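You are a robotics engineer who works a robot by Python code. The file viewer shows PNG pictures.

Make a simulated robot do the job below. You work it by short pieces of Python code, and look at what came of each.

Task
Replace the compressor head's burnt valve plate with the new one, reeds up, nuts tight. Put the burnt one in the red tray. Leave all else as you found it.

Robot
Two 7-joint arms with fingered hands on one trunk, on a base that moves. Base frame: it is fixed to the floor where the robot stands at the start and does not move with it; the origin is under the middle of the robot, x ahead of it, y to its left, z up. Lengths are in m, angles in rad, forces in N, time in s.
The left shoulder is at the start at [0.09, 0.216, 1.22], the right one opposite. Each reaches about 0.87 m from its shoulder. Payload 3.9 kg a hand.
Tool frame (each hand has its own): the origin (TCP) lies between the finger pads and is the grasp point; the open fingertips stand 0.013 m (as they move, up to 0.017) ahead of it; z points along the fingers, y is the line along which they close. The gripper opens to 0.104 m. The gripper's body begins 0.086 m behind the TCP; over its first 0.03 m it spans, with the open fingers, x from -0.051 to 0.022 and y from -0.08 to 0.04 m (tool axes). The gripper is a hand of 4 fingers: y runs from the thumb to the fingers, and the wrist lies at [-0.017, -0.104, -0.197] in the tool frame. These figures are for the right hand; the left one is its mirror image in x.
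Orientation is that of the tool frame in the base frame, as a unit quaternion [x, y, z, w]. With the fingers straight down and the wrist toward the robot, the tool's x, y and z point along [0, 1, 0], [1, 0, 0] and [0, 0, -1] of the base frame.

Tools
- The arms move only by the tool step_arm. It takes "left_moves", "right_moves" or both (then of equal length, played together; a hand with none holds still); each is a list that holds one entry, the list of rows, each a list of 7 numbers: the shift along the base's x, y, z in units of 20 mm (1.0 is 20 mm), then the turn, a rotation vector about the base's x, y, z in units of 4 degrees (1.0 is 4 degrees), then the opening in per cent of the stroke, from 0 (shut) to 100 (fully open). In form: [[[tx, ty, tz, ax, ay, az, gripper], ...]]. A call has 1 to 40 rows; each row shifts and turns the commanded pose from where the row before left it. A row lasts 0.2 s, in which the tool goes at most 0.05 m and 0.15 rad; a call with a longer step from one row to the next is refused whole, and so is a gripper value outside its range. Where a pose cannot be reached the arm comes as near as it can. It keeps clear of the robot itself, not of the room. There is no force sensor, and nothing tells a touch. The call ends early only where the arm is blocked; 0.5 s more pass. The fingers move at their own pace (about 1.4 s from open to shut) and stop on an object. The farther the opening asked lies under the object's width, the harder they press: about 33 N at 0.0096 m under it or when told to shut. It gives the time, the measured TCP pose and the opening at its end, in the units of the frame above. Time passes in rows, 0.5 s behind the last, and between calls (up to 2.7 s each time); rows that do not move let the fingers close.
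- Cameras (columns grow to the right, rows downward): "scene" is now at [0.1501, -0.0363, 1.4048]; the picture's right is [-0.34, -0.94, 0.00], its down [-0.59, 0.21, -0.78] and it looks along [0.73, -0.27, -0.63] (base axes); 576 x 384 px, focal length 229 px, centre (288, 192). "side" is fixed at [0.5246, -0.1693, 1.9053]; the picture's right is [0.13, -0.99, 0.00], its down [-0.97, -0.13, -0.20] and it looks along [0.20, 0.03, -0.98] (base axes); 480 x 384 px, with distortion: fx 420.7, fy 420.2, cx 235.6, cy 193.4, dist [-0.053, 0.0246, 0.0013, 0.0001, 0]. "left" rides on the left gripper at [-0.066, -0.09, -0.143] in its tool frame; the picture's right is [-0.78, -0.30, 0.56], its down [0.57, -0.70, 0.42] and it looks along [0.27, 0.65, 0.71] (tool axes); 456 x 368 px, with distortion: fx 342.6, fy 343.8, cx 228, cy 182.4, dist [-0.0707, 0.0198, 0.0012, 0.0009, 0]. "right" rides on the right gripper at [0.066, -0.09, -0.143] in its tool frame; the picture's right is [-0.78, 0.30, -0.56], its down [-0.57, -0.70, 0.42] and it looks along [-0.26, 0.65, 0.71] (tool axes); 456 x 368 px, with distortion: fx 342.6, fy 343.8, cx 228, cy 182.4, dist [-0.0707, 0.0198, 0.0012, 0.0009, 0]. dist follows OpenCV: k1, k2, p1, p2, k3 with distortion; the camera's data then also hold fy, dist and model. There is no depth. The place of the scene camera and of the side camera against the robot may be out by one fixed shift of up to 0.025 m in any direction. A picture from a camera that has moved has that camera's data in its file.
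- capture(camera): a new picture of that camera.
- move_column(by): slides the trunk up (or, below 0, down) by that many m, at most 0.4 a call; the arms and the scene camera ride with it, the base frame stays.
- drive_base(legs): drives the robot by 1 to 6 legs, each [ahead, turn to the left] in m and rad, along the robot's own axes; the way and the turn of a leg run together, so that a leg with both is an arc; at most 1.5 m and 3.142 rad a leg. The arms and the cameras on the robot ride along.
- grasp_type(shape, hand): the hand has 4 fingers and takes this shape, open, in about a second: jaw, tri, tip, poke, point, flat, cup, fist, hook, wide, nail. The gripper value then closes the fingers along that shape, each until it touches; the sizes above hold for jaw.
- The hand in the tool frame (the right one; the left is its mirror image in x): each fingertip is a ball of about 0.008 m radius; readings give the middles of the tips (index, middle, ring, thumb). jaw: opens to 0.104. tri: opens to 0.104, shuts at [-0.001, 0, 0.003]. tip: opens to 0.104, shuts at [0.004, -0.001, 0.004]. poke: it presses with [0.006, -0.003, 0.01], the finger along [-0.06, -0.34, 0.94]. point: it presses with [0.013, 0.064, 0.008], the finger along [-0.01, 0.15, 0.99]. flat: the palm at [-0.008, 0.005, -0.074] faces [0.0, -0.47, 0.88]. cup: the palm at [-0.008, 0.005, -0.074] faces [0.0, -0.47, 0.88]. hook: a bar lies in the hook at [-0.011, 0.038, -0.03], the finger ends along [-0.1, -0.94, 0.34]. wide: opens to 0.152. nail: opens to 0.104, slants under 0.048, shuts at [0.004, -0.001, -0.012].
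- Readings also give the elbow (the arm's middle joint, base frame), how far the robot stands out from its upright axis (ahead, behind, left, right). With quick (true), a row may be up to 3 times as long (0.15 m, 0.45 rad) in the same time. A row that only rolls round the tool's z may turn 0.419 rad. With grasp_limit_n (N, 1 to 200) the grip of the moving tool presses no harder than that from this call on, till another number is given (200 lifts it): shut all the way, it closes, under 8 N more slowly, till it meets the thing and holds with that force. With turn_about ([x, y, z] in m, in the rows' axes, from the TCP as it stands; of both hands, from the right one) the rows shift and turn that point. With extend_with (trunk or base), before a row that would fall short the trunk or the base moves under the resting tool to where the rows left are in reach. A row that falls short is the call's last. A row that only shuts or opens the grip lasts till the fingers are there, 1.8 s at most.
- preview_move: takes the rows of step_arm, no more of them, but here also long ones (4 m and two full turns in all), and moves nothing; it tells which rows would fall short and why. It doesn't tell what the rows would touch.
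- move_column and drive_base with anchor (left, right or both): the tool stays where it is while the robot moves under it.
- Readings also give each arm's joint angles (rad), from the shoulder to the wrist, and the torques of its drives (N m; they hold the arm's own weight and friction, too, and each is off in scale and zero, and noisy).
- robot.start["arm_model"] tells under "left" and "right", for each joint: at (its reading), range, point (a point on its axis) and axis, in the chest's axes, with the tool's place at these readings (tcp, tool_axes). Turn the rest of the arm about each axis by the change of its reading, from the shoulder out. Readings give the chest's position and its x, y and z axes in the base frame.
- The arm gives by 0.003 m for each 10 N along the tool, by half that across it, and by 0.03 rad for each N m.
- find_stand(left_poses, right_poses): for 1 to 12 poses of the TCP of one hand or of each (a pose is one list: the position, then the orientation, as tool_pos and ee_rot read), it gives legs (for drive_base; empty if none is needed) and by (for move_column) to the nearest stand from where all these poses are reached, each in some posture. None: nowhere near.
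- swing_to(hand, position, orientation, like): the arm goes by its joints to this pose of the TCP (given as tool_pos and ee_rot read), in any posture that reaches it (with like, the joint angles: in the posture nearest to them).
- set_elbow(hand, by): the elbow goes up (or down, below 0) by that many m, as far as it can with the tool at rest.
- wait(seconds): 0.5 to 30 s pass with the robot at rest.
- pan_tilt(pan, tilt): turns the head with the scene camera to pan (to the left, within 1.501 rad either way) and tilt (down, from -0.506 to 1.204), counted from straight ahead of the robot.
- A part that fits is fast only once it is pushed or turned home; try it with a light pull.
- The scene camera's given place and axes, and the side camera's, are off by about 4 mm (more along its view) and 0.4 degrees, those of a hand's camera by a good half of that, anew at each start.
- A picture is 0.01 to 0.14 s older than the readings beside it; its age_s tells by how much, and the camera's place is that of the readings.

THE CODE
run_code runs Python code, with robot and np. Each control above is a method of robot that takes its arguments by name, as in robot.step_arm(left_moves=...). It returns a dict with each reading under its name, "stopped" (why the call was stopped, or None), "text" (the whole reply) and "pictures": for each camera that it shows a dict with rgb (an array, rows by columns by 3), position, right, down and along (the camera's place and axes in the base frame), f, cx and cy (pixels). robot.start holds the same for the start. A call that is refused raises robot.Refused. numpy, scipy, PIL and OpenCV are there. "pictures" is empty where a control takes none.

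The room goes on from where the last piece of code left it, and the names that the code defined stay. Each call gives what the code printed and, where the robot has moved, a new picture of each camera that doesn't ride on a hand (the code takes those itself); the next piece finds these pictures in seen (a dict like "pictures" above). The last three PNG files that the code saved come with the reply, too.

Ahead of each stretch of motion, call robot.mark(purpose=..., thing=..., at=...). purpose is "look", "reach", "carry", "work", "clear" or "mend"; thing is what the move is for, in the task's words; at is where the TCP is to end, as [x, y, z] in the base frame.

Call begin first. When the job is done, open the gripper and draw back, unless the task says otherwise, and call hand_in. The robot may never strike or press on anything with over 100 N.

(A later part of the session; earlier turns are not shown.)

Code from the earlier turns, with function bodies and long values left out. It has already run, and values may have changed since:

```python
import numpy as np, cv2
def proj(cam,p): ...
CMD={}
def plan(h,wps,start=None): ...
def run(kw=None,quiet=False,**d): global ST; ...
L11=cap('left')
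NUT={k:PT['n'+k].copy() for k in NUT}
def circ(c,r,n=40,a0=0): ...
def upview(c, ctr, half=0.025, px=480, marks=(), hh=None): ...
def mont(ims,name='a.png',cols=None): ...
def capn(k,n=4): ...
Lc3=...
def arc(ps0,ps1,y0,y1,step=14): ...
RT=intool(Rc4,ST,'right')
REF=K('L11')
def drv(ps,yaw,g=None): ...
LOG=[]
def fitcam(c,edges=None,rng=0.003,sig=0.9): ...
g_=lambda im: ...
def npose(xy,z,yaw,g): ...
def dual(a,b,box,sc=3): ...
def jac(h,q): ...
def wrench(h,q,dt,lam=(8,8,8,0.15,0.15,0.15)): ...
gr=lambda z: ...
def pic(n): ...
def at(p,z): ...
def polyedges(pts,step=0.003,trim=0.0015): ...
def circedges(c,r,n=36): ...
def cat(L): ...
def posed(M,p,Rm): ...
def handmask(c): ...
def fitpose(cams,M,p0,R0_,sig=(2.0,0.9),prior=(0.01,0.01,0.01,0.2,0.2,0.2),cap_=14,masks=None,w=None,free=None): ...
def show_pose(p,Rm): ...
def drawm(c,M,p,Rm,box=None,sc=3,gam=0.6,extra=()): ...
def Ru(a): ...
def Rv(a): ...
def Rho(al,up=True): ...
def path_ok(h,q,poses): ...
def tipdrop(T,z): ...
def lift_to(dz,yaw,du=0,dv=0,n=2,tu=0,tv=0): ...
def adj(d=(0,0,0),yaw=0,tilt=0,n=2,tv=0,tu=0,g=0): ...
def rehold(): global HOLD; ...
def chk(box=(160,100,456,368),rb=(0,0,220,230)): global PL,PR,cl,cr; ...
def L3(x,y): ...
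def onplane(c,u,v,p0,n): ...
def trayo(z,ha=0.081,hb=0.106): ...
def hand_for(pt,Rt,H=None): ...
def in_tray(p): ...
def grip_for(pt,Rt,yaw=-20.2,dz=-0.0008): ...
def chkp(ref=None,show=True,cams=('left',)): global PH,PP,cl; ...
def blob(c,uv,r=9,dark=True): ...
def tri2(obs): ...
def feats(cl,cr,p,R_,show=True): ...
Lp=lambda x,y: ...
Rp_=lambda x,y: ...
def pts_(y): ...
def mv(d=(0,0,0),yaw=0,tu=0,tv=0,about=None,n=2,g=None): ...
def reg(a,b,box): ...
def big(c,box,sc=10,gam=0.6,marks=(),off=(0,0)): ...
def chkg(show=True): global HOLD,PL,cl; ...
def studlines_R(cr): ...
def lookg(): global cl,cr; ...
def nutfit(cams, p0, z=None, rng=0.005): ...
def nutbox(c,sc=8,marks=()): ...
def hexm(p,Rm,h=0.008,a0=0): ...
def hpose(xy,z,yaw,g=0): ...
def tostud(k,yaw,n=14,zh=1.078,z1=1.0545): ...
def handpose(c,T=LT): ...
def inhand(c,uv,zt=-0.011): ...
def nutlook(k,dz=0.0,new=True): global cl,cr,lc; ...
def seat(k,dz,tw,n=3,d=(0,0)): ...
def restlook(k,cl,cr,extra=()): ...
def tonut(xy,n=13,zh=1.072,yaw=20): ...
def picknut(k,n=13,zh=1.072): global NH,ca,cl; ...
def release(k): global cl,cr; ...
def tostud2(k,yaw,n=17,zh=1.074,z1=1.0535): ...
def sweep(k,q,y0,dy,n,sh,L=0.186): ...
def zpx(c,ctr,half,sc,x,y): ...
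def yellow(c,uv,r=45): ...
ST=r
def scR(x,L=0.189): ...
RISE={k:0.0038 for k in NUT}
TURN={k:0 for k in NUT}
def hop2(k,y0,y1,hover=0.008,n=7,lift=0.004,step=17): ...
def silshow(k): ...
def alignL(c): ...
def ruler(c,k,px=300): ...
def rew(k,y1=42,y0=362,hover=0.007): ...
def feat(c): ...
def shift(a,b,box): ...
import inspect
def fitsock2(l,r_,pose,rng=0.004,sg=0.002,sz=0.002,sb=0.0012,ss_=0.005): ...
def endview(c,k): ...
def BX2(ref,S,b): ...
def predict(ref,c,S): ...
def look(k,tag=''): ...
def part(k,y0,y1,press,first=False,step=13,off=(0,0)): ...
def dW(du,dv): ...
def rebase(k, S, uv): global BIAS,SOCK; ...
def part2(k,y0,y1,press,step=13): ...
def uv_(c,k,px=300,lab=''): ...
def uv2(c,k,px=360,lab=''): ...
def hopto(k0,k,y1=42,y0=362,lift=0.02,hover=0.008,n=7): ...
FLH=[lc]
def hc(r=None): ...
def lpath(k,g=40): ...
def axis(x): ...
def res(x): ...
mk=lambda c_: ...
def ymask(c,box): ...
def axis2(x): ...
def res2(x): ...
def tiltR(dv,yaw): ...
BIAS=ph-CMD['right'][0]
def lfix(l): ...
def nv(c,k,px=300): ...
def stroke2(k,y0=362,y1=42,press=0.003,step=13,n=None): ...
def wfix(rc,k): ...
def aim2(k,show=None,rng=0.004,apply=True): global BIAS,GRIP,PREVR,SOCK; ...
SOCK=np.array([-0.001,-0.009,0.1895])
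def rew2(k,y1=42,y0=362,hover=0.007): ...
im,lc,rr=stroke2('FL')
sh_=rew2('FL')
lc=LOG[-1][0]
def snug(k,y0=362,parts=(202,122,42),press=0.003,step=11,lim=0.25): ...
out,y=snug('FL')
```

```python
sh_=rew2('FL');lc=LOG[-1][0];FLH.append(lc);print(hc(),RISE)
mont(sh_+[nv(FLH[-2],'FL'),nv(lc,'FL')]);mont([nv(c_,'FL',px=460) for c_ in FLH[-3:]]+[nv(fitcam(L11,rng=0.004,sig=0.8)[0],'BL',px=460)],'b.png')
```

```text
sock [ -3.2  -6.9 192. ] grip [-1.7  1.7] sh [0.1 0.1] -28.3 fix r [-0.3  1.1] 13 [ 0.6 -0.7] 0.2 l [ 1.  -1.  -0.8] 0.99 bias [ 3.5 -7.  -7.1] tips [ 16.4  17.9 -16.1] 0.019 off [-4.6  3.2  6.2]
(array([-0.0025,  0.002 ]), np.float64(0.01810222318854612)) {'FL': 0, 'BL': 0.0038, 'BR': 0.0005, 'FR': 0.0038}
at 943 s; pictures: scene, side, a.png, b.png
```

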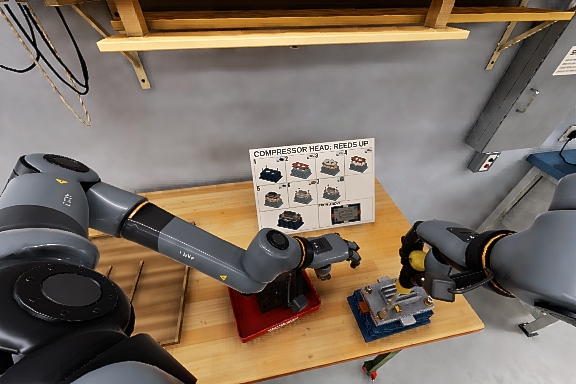

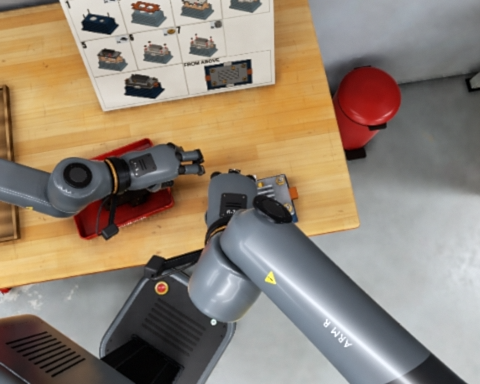

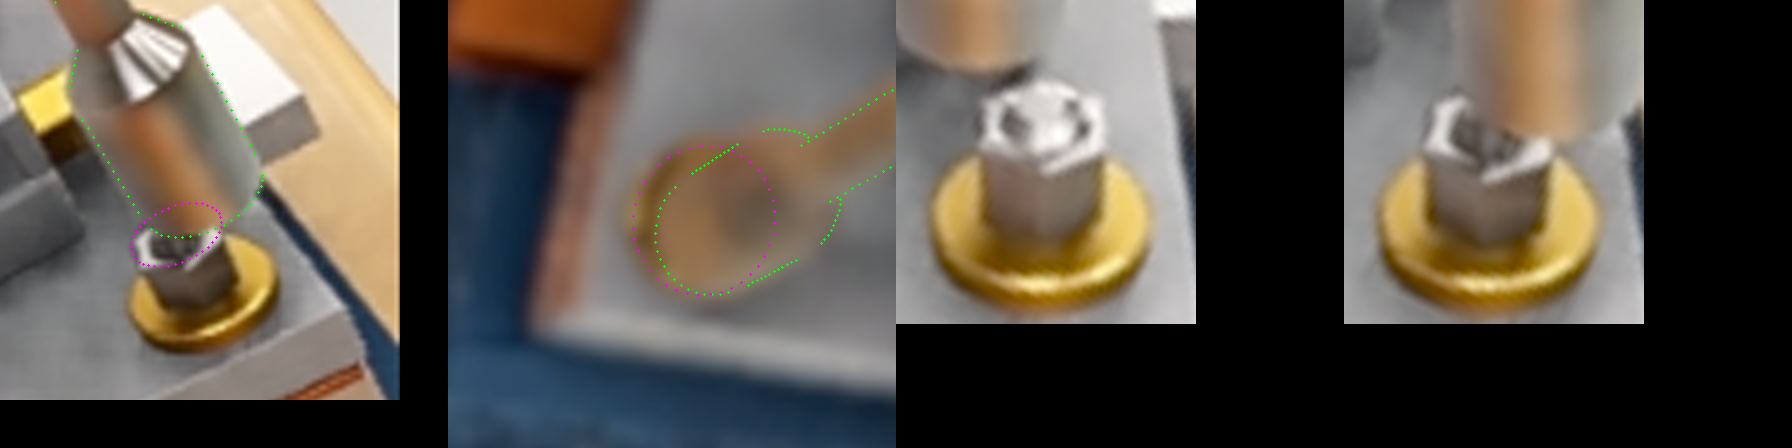

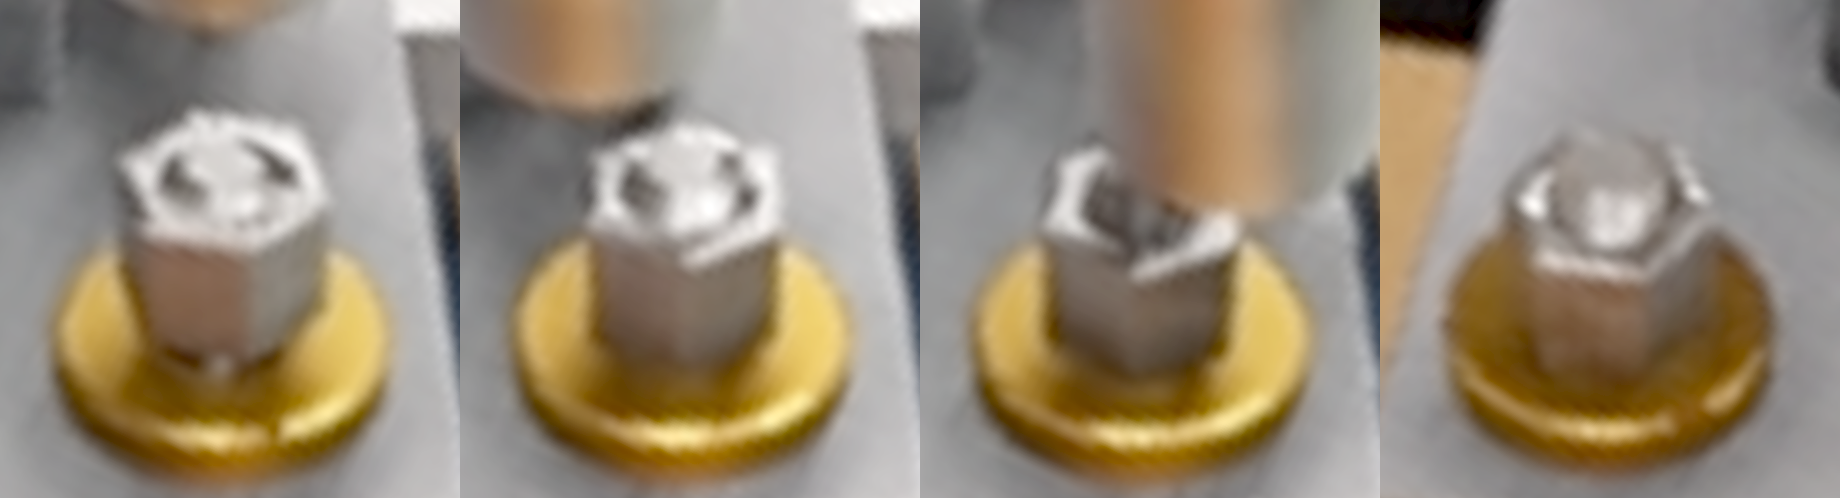

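```python
RISE['FL']=0.0
out,y=snug('FL',parts=(272,),press=0.0035);l=capn('left',4);lc,_,_=lfix(l)
mont(out[0]+[nv(lc,'FL',px=370)])
```

```text
272 socket by hand pose [ 0.2  2.2 -4.5] fit 19 1 rot err [-0.05 -0.16  0.66] tau [17.11, 6.37, 6.49, -3.91, 0.41, 1.38, 0.17] w 0.0184
     [-1.7  2.6] [ 17.7  17.9 -15.4] None
at 946 s; pictures: scene, side, a.png
```

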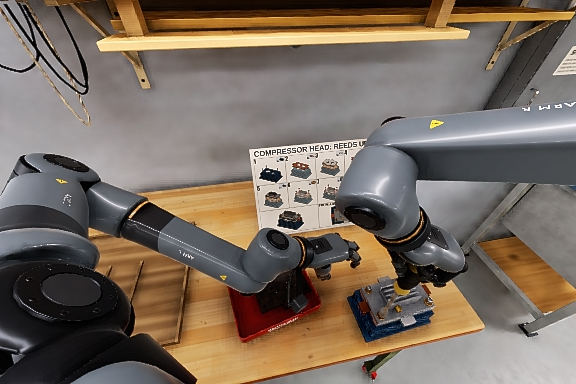

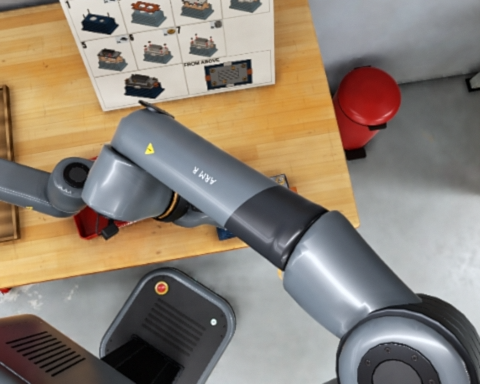

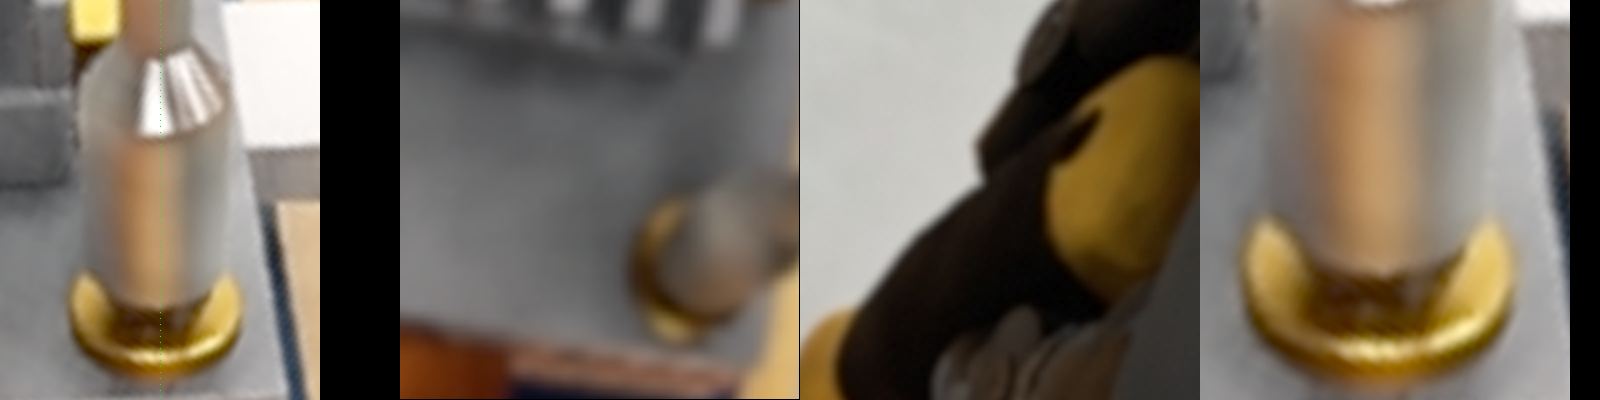

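```python
def tighten(k,y,stepdeg=30,nmax=4,press=0.0045,lim=0.3,ymin=42):
    out=[]
    for i in range(nmax):
        y1=max(ymin,y-stepdeg)
        if y1==y: break
        t1=NUT[k]+[0,0,-press];t0=CMD['right'][0]+CMD['right'][1]@SOCK+BIAS
        m=int(np.ceil((y-y1)/8.0));pr=[drv(t0+(t1-t0)*a,y+(y1-y)*a) for a in np.arange(1,m+1)/m]
        r=run(right=pr,quiet=True);TURN[k]+=y1-y;y=y1
        im,lc,rr=look(k,str(y1));out.append([im[0],im[2]]);print('    ',np.round(hc()[0]*1e3,1),np.round(np.array(r['right_fingertips'])[[0,1,3],:2].ravel()*1e3,1),r['stopped'])
        if r['stopped'] or abs(r['right_joint torques'][6]-0.09)>lim: break
    return out,y
out,y=tighten('FL',272,30,3);mont([o_[0] for o_ in out]+[o_[1] for o_ in out],cols=len(out))
```

```text
242 socket by hand pose [-0.5  2.2 -3.5] fit 19 1 rot err [-0.27  0.1   0.7 ] tau [16.8, 6.8, 5.55, -3.99, 0.7, 1.04, 0.19] w 0.0183
     [-2.3  1.9] [  8.2  16.8 -11.1  17.9  -1.6 -16.4] None
212 socket by hand pose [-0.5  3.  -3.6] fit 19 1 rot err [0.19 0.01 0.7 ] tau [18.14, 6.8, 5.68, -3.55, 1.07, 0.79, 0.29] w 0.0183
     [-2.6  1.8] [  8.2  16.8 -11.2  18.2  -3.  -16.7] None
182 socket by hand pose [-1.1  4.1 -4.7] fit 18 1 rot err [-0.02  0.02  1.  ] tau [19.38, 6.64, 5.43, -3.24, 1.68, 0.73, 0.51] w 0.0181
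     [-2.6  2.4] [  8.2  16.8 -11.2  18.2  -4.2 -15.5] None
at 950 s; pictures: scene, side, a.png
```

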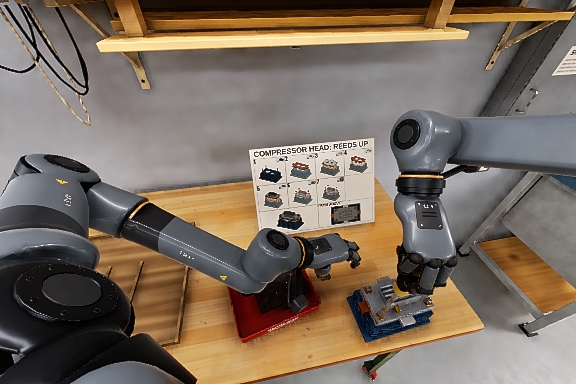

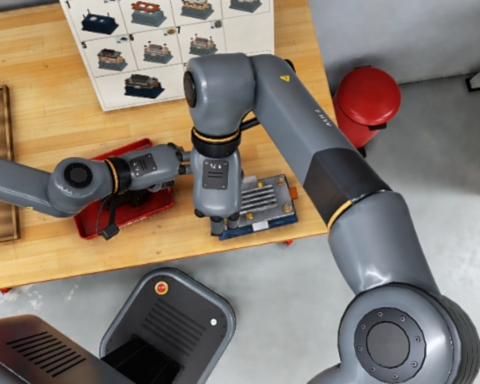

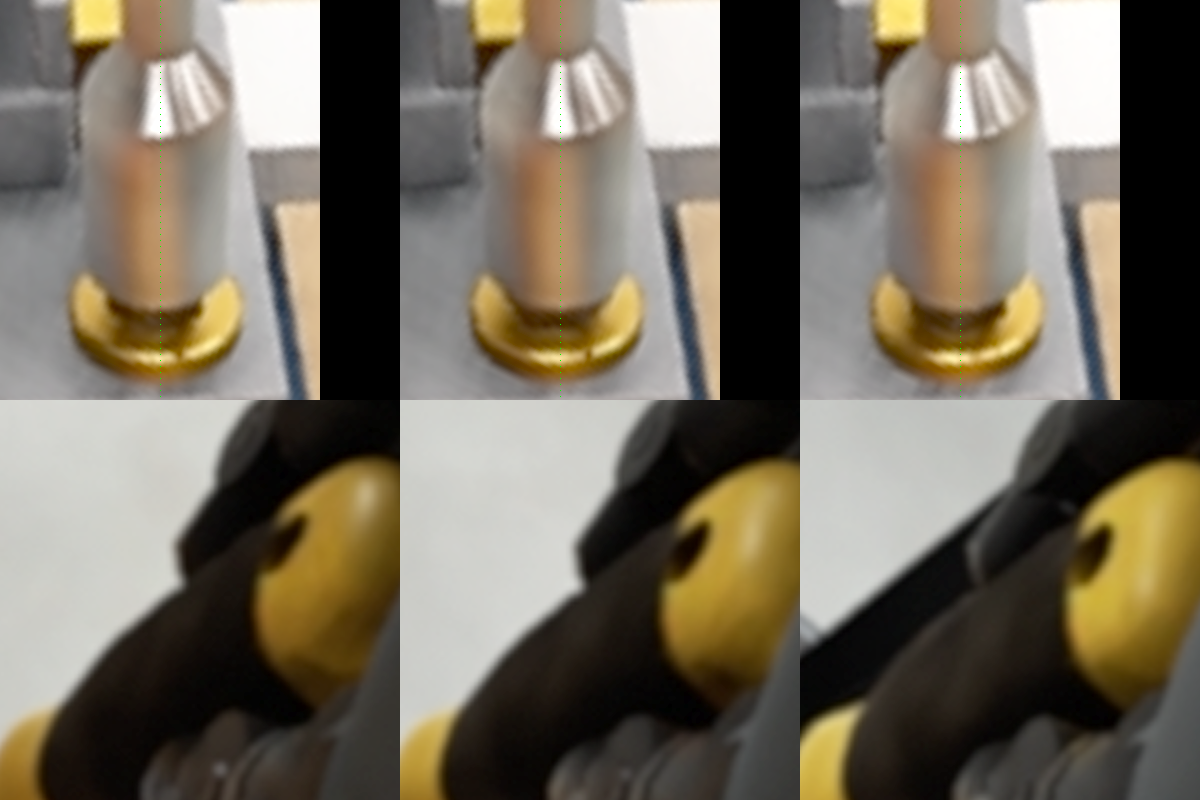

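```python
am=robot.start['arm_model']['right'];print(am if not isinstance(am,dict) else {a:(b if a!='joints' else b[-3:]) for a,b in am.items()})
rr=capn('right',3);rt=dict(RT)
mk=[proj(rt,circ(np.zeros(3),0.0072)+SOCK)]
mont([big(c_,(90,170,290,335),sc=4,gam=0.7,marks=mk) for c_ in (LOG[-1][1],rr)])
```

```text
{'at': [0.1494, 0.97145, 0.53041, 2.30593, 1.11579, -1.87867, 0.39619], 'range': [[-1.15192, 2.96706], [-0.40143, 2.56563], [-2.56563, 2.56563], [0.03491, 2.51327], [-2.86234, 2.86234], [-2.00713, 2.00713], [-3.00197, 3.00197]], 'point': [[0.0698, -0.1534, 0.0001], [0.0729, -0.2229, 0.0003], [0.083, -0.2943, -0.0479], [0.1306, -0.4683, -0.1443], [0.206, -0.4513, -0.0618], [0.3454, -0.4228, 0.1312], [0.3785, -0.4228, 0.0873]], 'axis': [[-0.0001, -0.9553, 0.2956], [-0.9888, -0.044, -0.1424], [0.1167, -0.8232, -0.5556], [-0.5802, -0.5105, 0.6346], [0.5196, 0.3679, 0.7711], [0.3083, -0.9225, 0.2324], [0.602, 0.0, -0.7985]], 'slides': [False, False, False, False, False, False, False], 'tcp': [0.4498, -0.406, -0.0653], 'tool_axes': [[-0.0001, 1.0, -0.0001], [1.0, 0.0001, 0.0002], [0.0002, -0.0001, -1.0]]}
at 950 s; pictures: a.png
```

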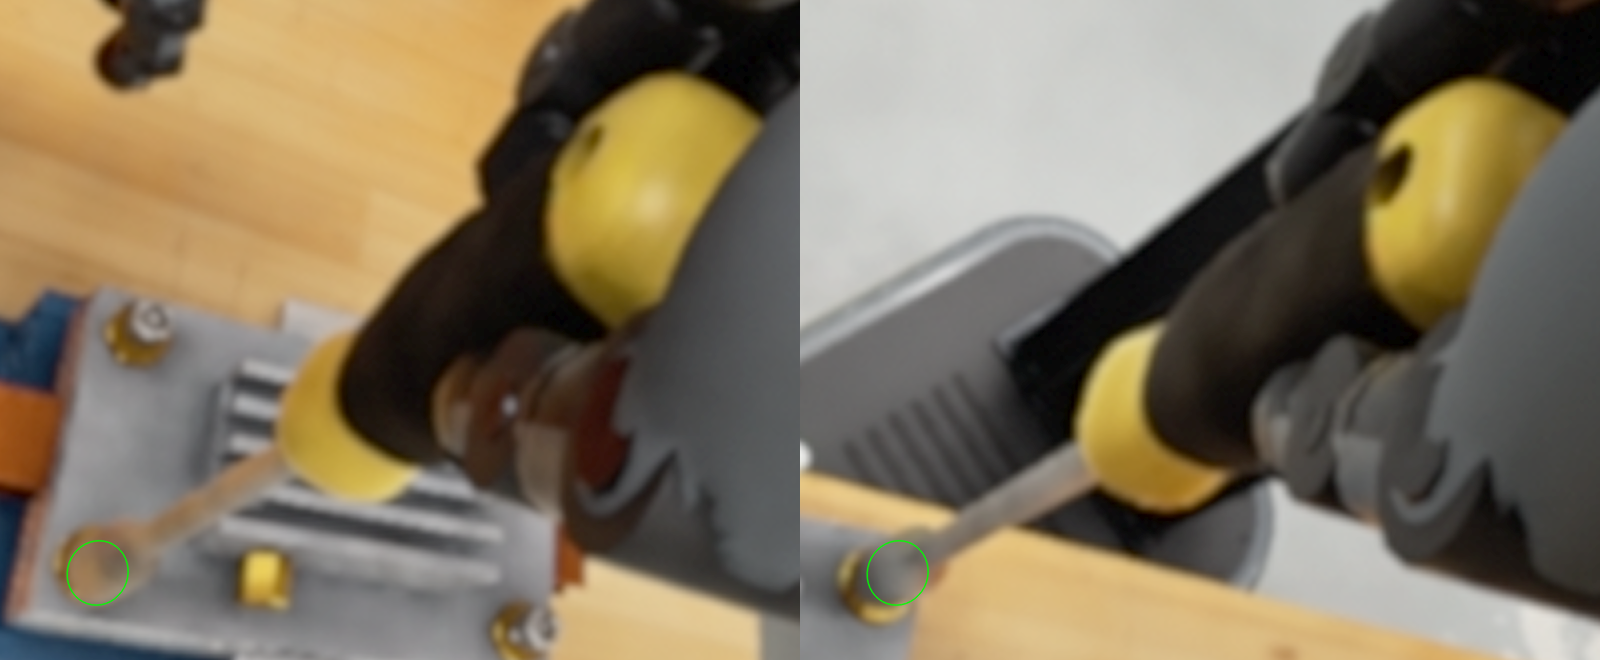

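```python
BIAS=BIAS+dW(-0.0005,0.0025)
RR=[rr];out,y=tighten('FL',182,15,1,lim=9);RR.append(capn('right',3))
mont([big(c_,(190,170,290,270),sc=6,gam=0.7) for c_ in [LOG[-1][1]]+RR]);mont([out[0][0]],'b.png')
```

```text
167 socket by hand pose [-1.1  1.4 -3.8] fit 17 1 rot err [-0.07  0.01  1.25] tau [19.17, 6.71, 5.7, -3.53, 1.57, 0.67, 0.55] w 0.0182
     [-3.2  2.3] [  8.   16.1 -11.2  18.2  -4.2 -15.5] None
at 950 s; pictures: scene, side, a.png, b.png
```

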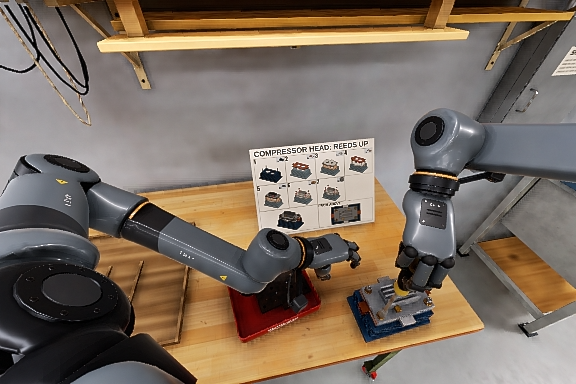

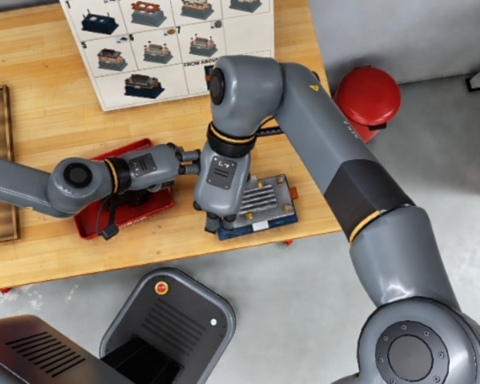

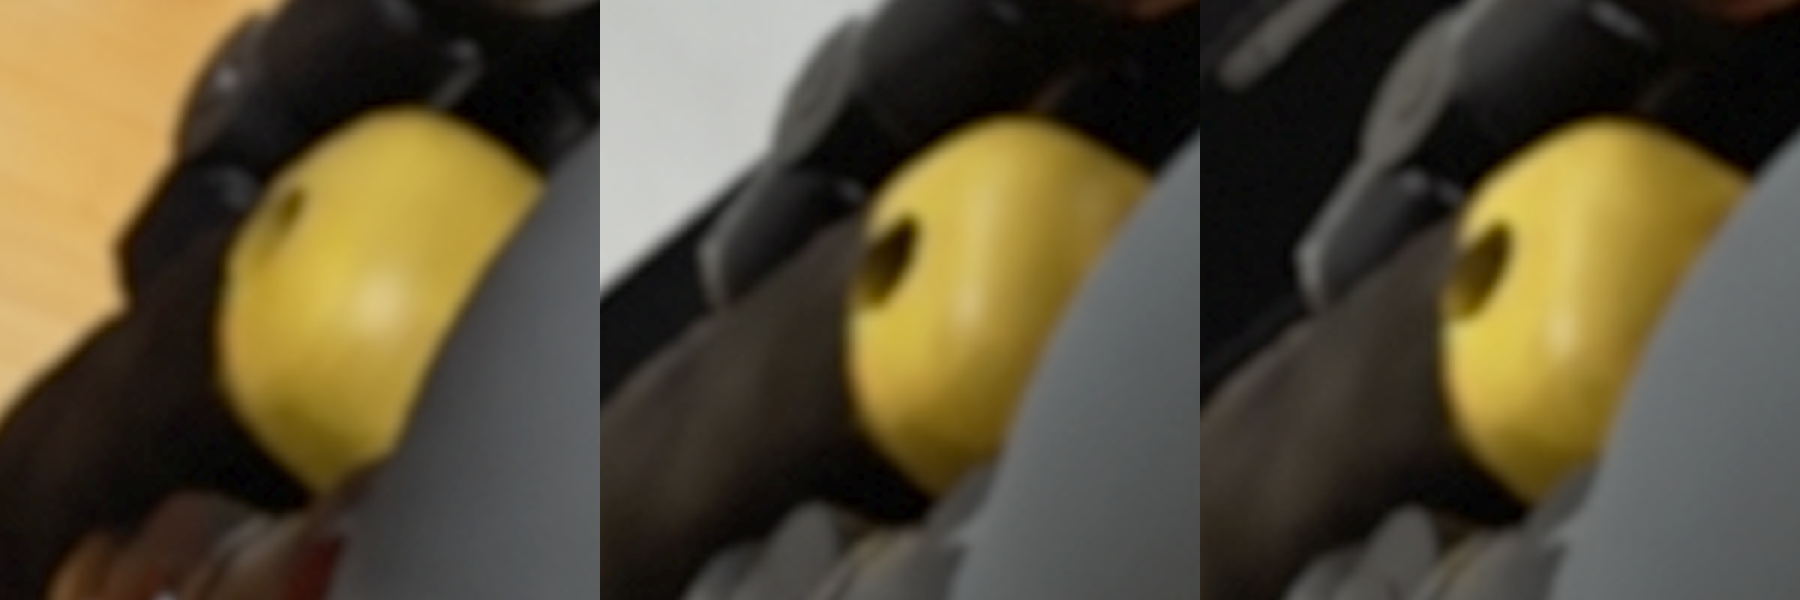

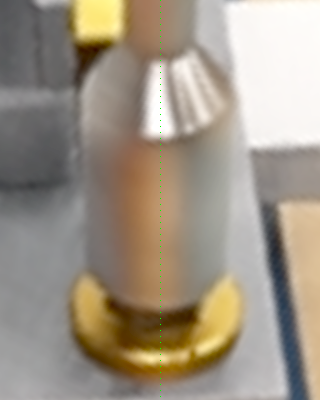

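```python
out,y=tighten('FL',167,15,1,lim=9);RR.append(capn('right',3))
ft=np.array(ST['right_fingertips'])
if ft[3,0]>-0.0056 and ST['right_joint torques'][6]<0.7:
    o2,y=tighten('FL',y,15,1,lim=9);RR.append(capn('right',3));out+=o2
print(y);mont([big(c_,(200,175,275,265),sc=6,gam=0.7) for c_ in RR]);mont([o_[0] for o_ in out],'b.png')
```

```text
152 socket by hand pose [ 0.1  2.2 -5.5] fit 16 1 rot err [0.03 0.05 1.65] tau [18.83, 6.32, 5.86, -3.88, 1.96, 0.15, 0.78] w 0.0178
     [-3.2  2.1] [  8.   16.1 -11.2  18.2  -2.7 -15.9] None
152
at 951 s; pictures: scene, side, a.png, b.png
```

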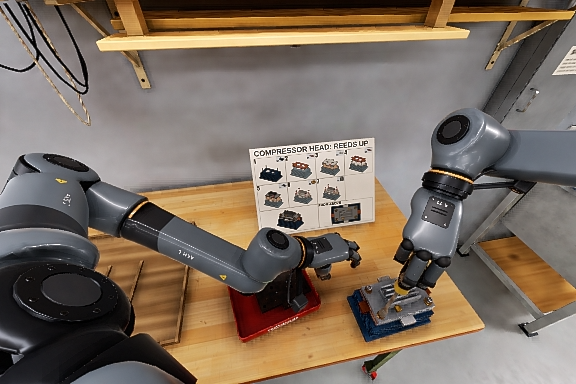

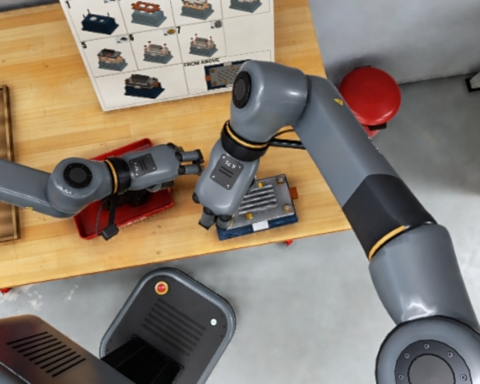

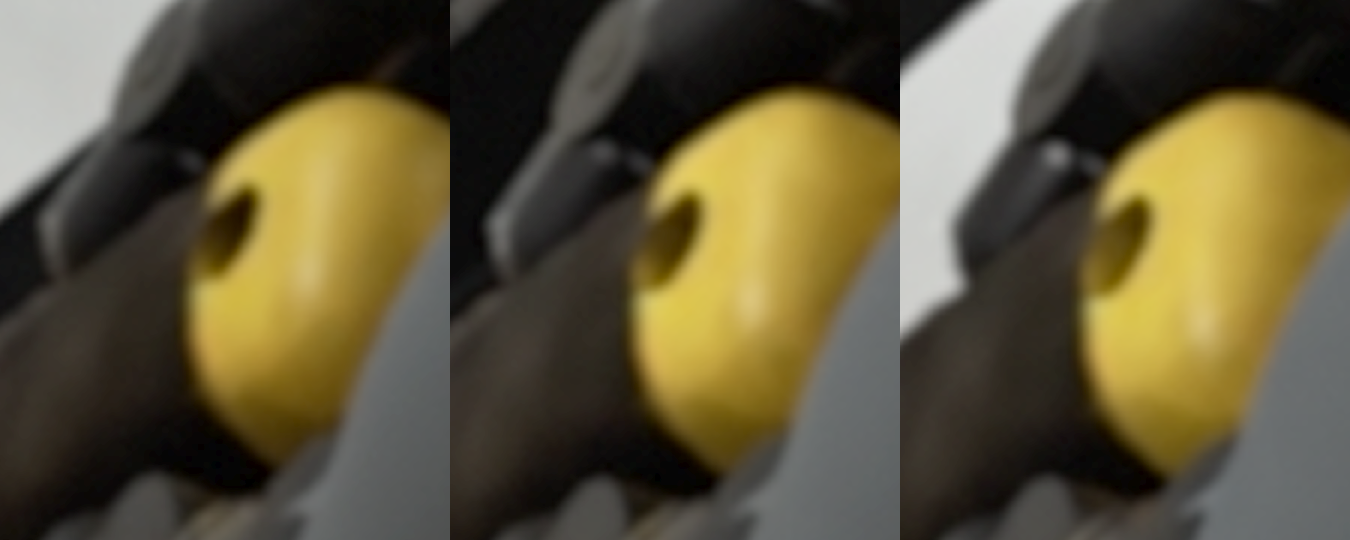

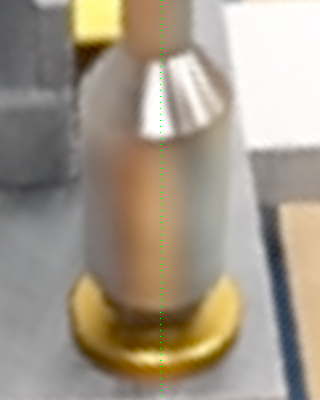

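```python
out,y=tighten('FL',152,12,1,lim=9);RR.append(capn('right',3))
ft=np.array(ST['right_fingertips'])
if ft[3,0]>-0.0056 and ST['right_joint torques'][6]<1.0 and hc()[0][0]>-0.0045:
    o2,y=tighten('FL',y,12,1,lim=9);RR.append(capn('right',3));out+=o2
print(y);mont([big(c_,(200,175,275,265),sc=6,gam=0.7) for c_ in RR[-4:]]);mont([o_[0] for o_ in out],'b.png')
```

```text
140 socket by hand pose [-0.6  2.2 -4.2] fit 15 1 rot err [0.22 0.06 1.69] tau [18.68, 5.82, 5.92, -3.39, 2.13, 0.12, 1.0] w 0.0178
     [-3.2  2.1] [  8.   16.1 -11.2  18.2  -2.7 -15.9] None
140
at 952 s; pictures: scene, side, a.png, b.png
```

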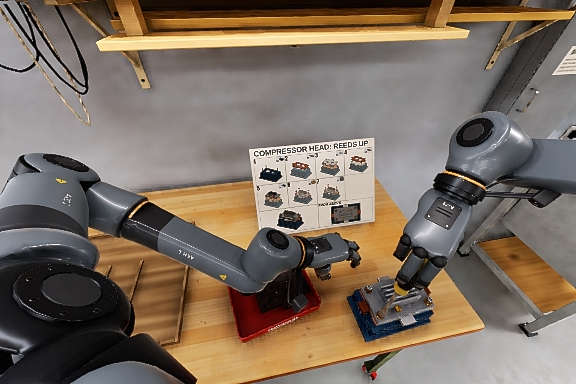

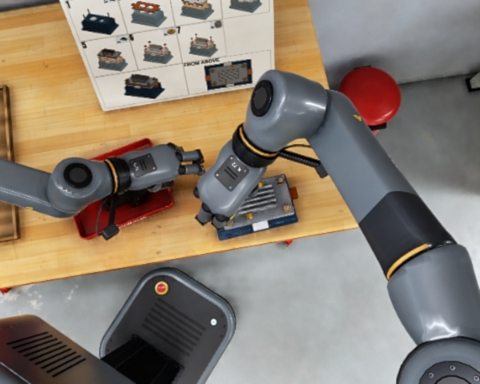

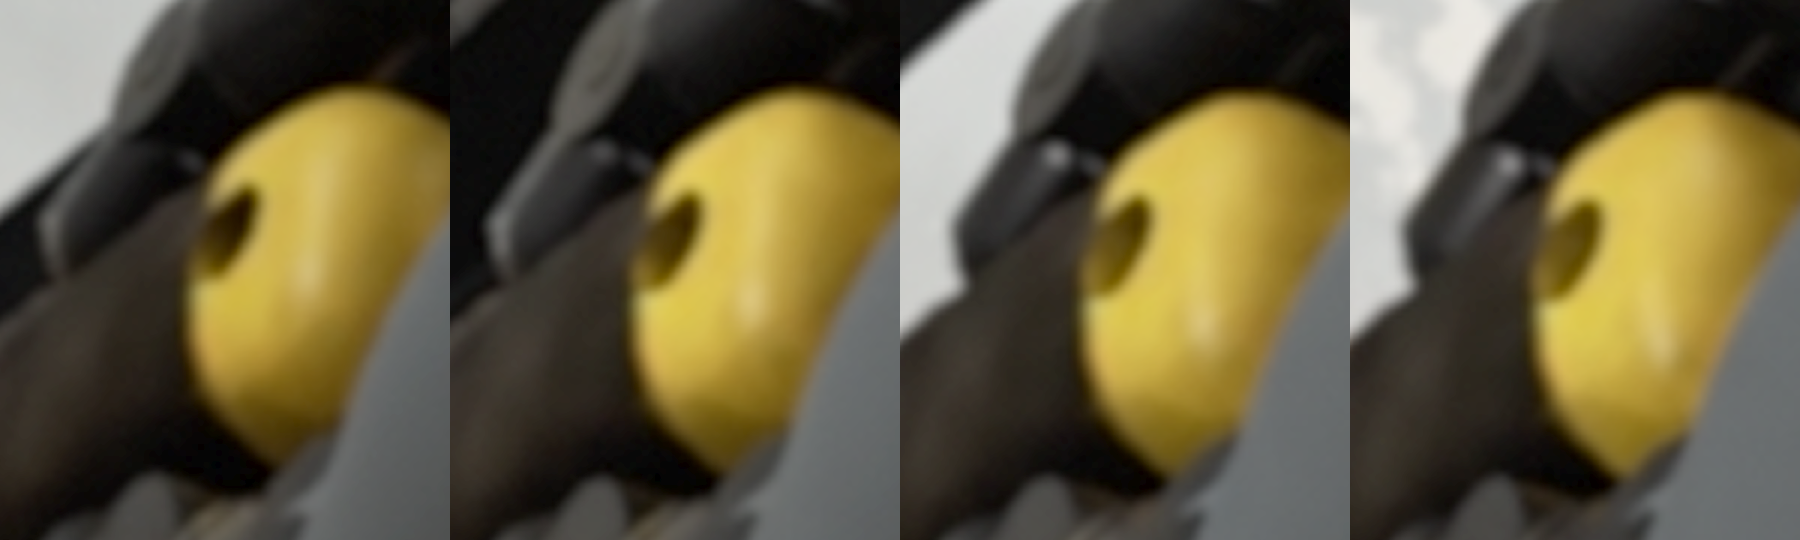

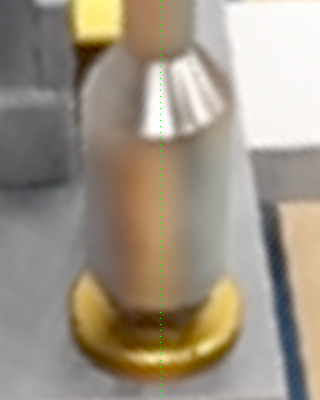

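```python
L_t=capn('left',5)
k='FL';t0=CMD['right'][0]+CMD['right'][1]@SOCK+BIAS
r=run(right=[drv(t0,145),drv(t0,150)],quiet=True);im,lc,rr=look(k,'150');RR.append(rr);print(np.round(np.array(r['right_fingertips'])[[0,1,3],:2].ravel()*1e3,1))
L_u=capn('left',5)
mont([big(c_,(200,175,275,265),sc=6,gam=0.7) for c_ in [LOG[-1][1]]+RR[-2:]]);mont([g_(upview(lfix(c_)[0],NUT[k]+[0,0,0.004],half=0.013,px=520,hh=0.02)) for c_ in (L_t,L_u)],'b.png')
```

```text
150 socket by hand pose [ 1.5  2.6 -2.5] fit 16 1 rot err [ 0.2  -0.08  1.34] tau [19.59, 5.72, 5.84, -4.0, 1.6, 0.79, 0.67] w 0.0178
[  8.2  17.8 -11.2  18.5   1.2 -15.3]
at 953 s; pictures: scene, side, a.png, b.png
```

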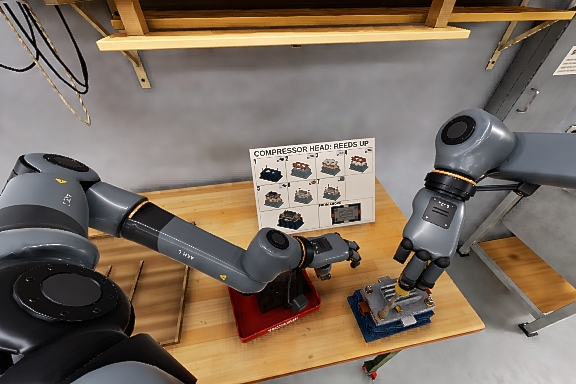

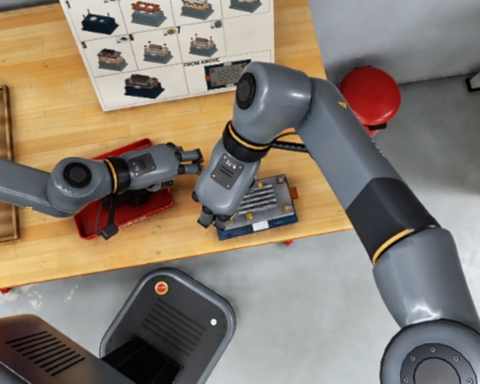

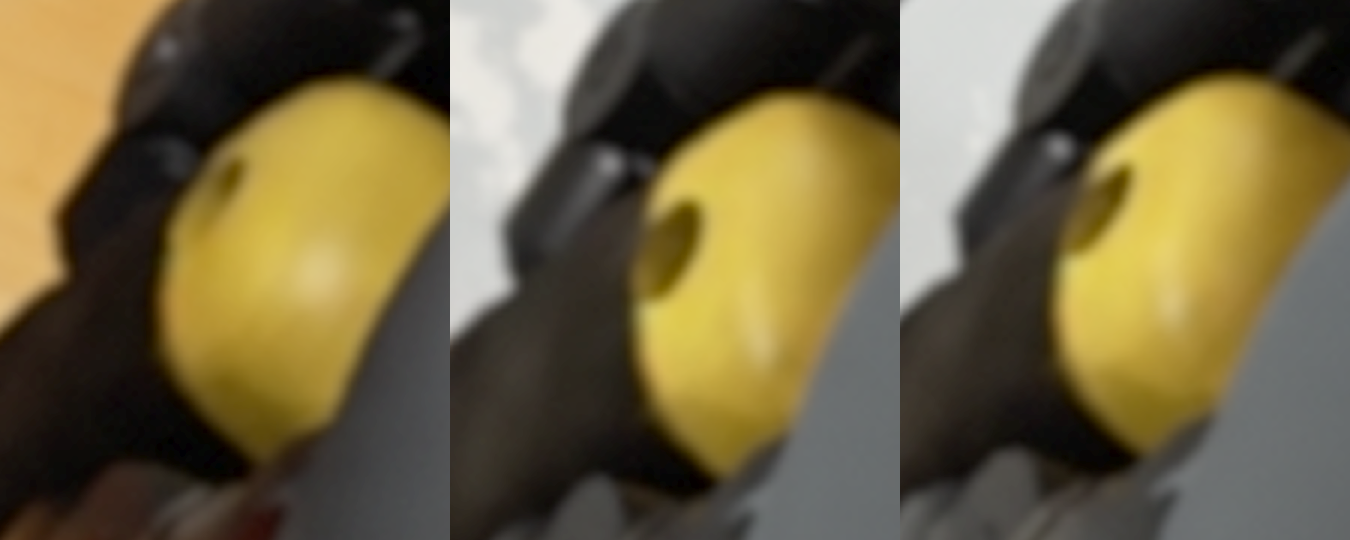

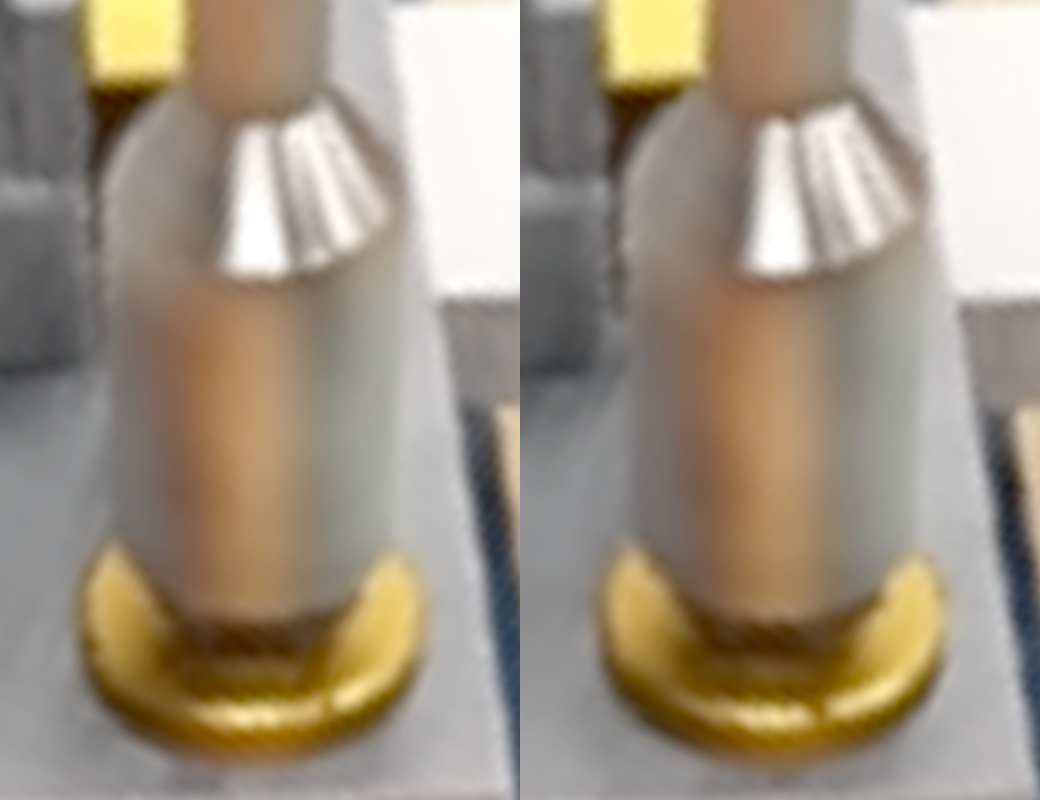

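```python
def hopto(k0,k,y1=42,y0=362,lift=0.02,hover=0.007,n=7,unw=0):
    top=NUT[k0]+[0,0,RISE[k0]];t0=CMD['right'][0]+CMD['right'][1]@SOCK+BIAS
    pre=([drv(t0,y1+unw)] if unw else [])+[drv(top+[0,0,z],y1+unw) for z in ((-0.001,0.003,0.008) if unw else (0.002,0.008))]
    sv=list(CMD['right']);CMD['right']=list(pre[-1]);pr=hop2(k,y1+unw,y0,hover=hover,n=n,lift=lift,step=18);CMD['right']=sv
    return pre+pr
RISE['BR']=0.0
pr=hopto('FL','BR',y1=150,unw=7)
robot.mark(purpose='reach',thing='back right nut',at=[float(x) for x in pr[-1][0]])
r=run(right=pr,quiet=True);print(r['stopped'],hc(),r['right_joint torques'])
sh_=[];lc=aim2('BR',sh_,rng=0.009);FLT=lfix(capn('left',8))[0]
mont(sh_+[nv(FLT,'BR'),nv(FLT,'FR')]);mont([nv(FLH[-1],'FL',px=460),nv(FLT,'FL',px=460),nv(fitcam(L11,rng=0.004,sig=0.8)[0],'BL',px=460),nv(fitcam(REF,rng=0.004,sig=0.8)[0],'BL',px=460)],'b.png')
```

```text
None (array([0.0002, 0.003 ]), np.float64(0.018303881716536526)) [17.32, 3.21, 7.6, -4.45, 0.67, -1.2, 0.11]
sock [  4.1  -7.6 193.4] grip [-1.5  2.6] sh [0.4 0.6] -30.5 fix r [0.2 1. ] 20 [0. 0.] 0.16 l [ 0.5  0.5 -0.9] 0.97 bias [ 2.3 -6.1 -7. ] tips [ 19.5  17.6 -15.1] 0.0168 off [1.5 5.9 5.7]
at 957 s; pictures: scene, side, a.png, b.png
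```

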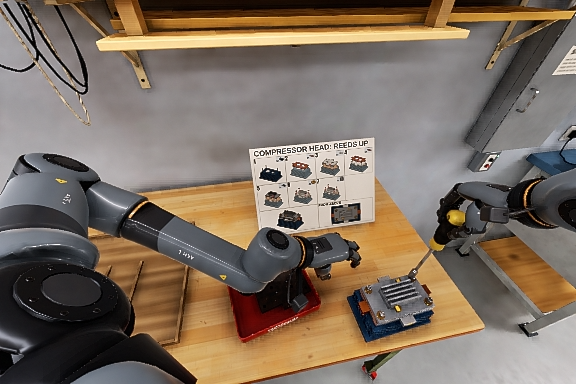

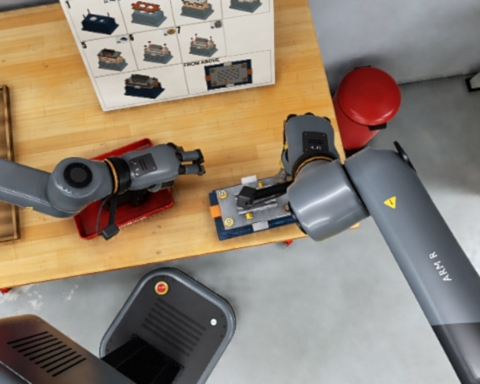

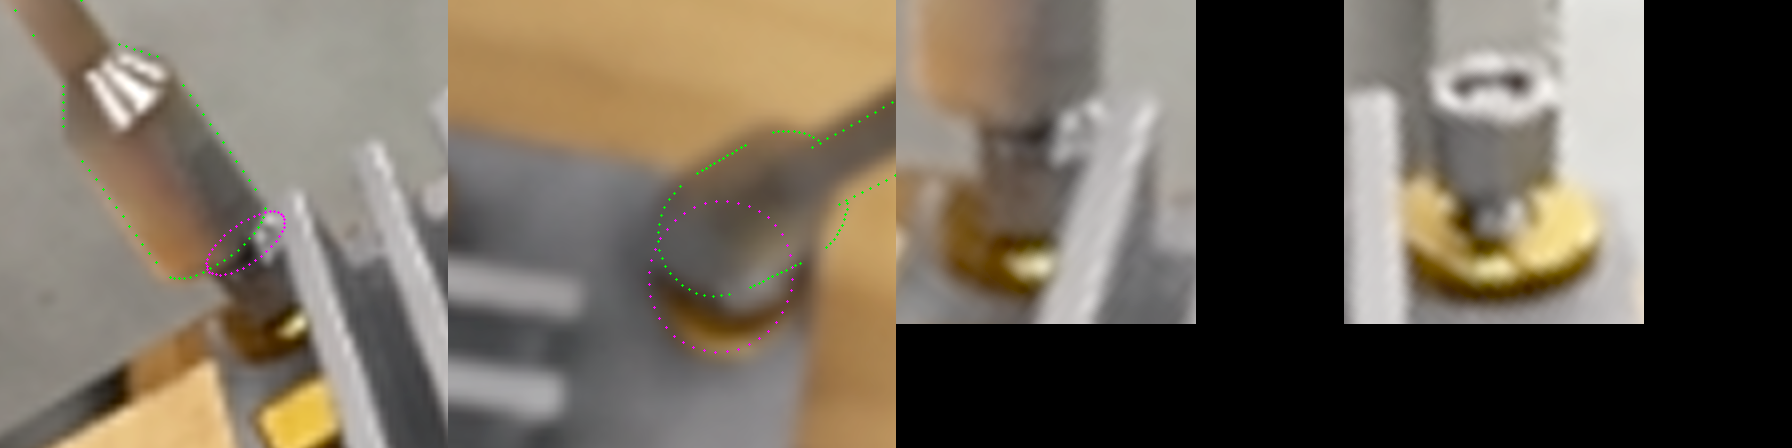

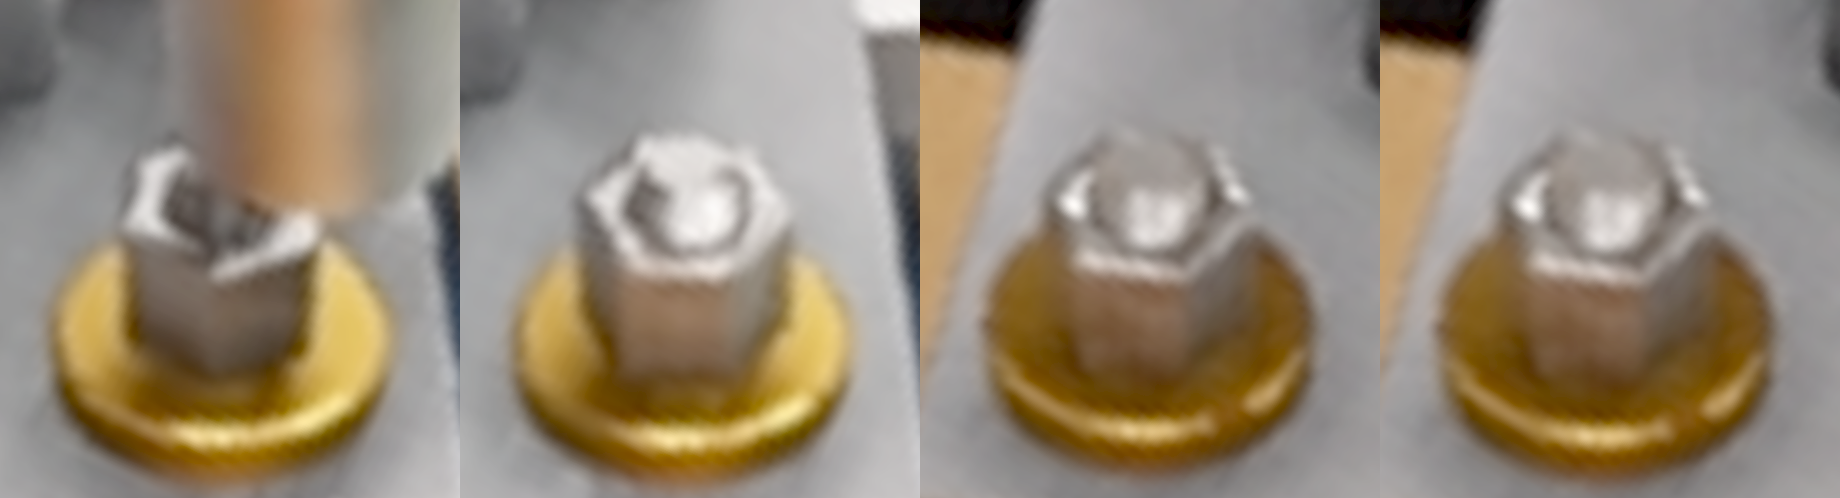

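```python
robot.mark(purpose='work',thing='back right nut',at=[float(x) for x in drv(NUT['BR'],150)[0]])
BIAS=BIAS+dW(0.0005,0.0003)
out,y=snug('BR',parts=(272,),press=0.004);mont(out[0])
```

```text
272 socket by hand pose [ 0.8  0.4 -0.8] fit 16 1 rot err [-0.19 -0.33  0.26] tau [16.87, 5.35, 4.39, -4.47, 0.28, 0.53, 0.07] w 0.0172
     [0.7 2.4] [ 19.5  16.4 -15.8] None
at 960 s; pictures: scene, side, a.png
```

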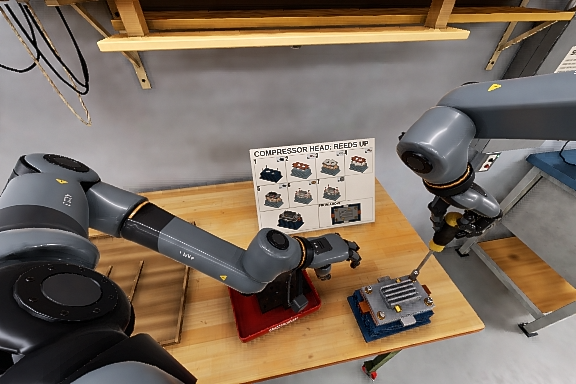

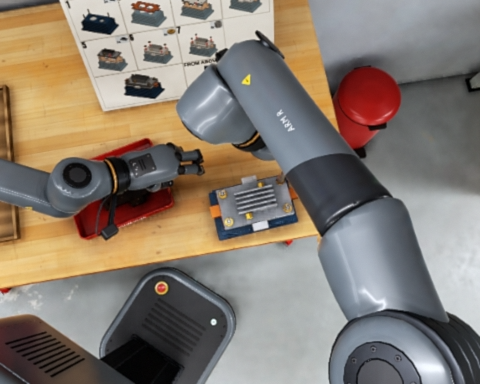

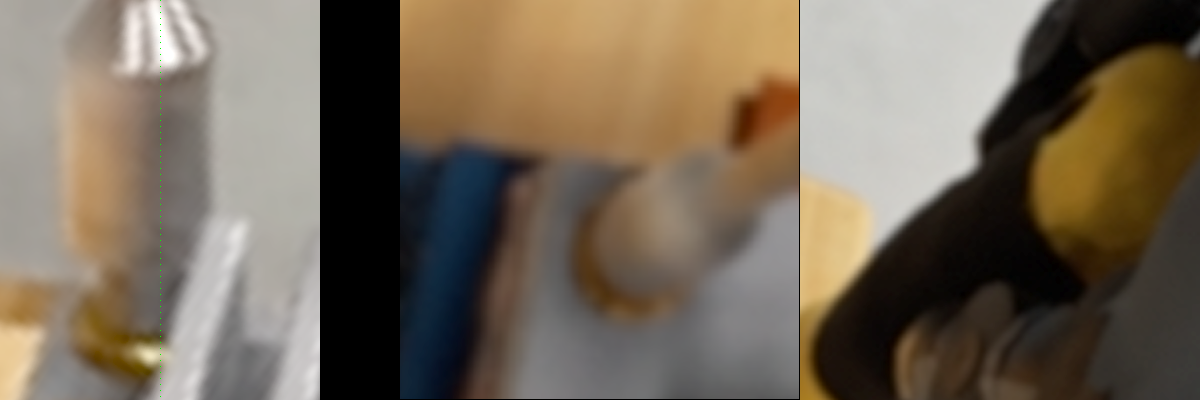

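```python
def go(k,y,y1,press,step=11,off=(0,0)):
    t1=NUT[k]+[0,0,RISE[k]-press]+dW(*off);t0=CMD['right'][0]+CMD['right'][1]@SOCK+BIAS
    n=int(np.ceil(abs(y1-y)/step))+2;w=np.r_[0.4,0.7,np.ones(n-4),0.75,0.4] if n>=5 else np.ones(n);s=np.cumsum(w)/w.sum()
    r=run(right=[drv(t0+(t1-t0)*min(1,(i+1)/3),y+(y1-y)*a) for i,a in enumerate(s)],quiet=True);TURN[k]+=y1-y
    im,lc,rr=look(k,str(y1));print('    ',np.round(hc()[0]*1e3,1),np.round(np.array(r['right_fingertips'])[[0,1,3],:2].ravel()*1e3,1),r['stopped'])
    return im
im=go('BR',272,172,0.003);mont(im)
```

```text
172 socket by hand pose [ 0.5  1.1 -2.8] fit 13 1 rot err [ 0.04 -0.14  0.24] tau [23.8, 6.15, 4.27, -5.38, 1.2, 1.07, 0.15] w 0.0171
     [0.7 2.7] [  8.   19.5 -10.9  16.9   3.1 -15.4] None
at 963 s; pictures: scene, side, a.png
```

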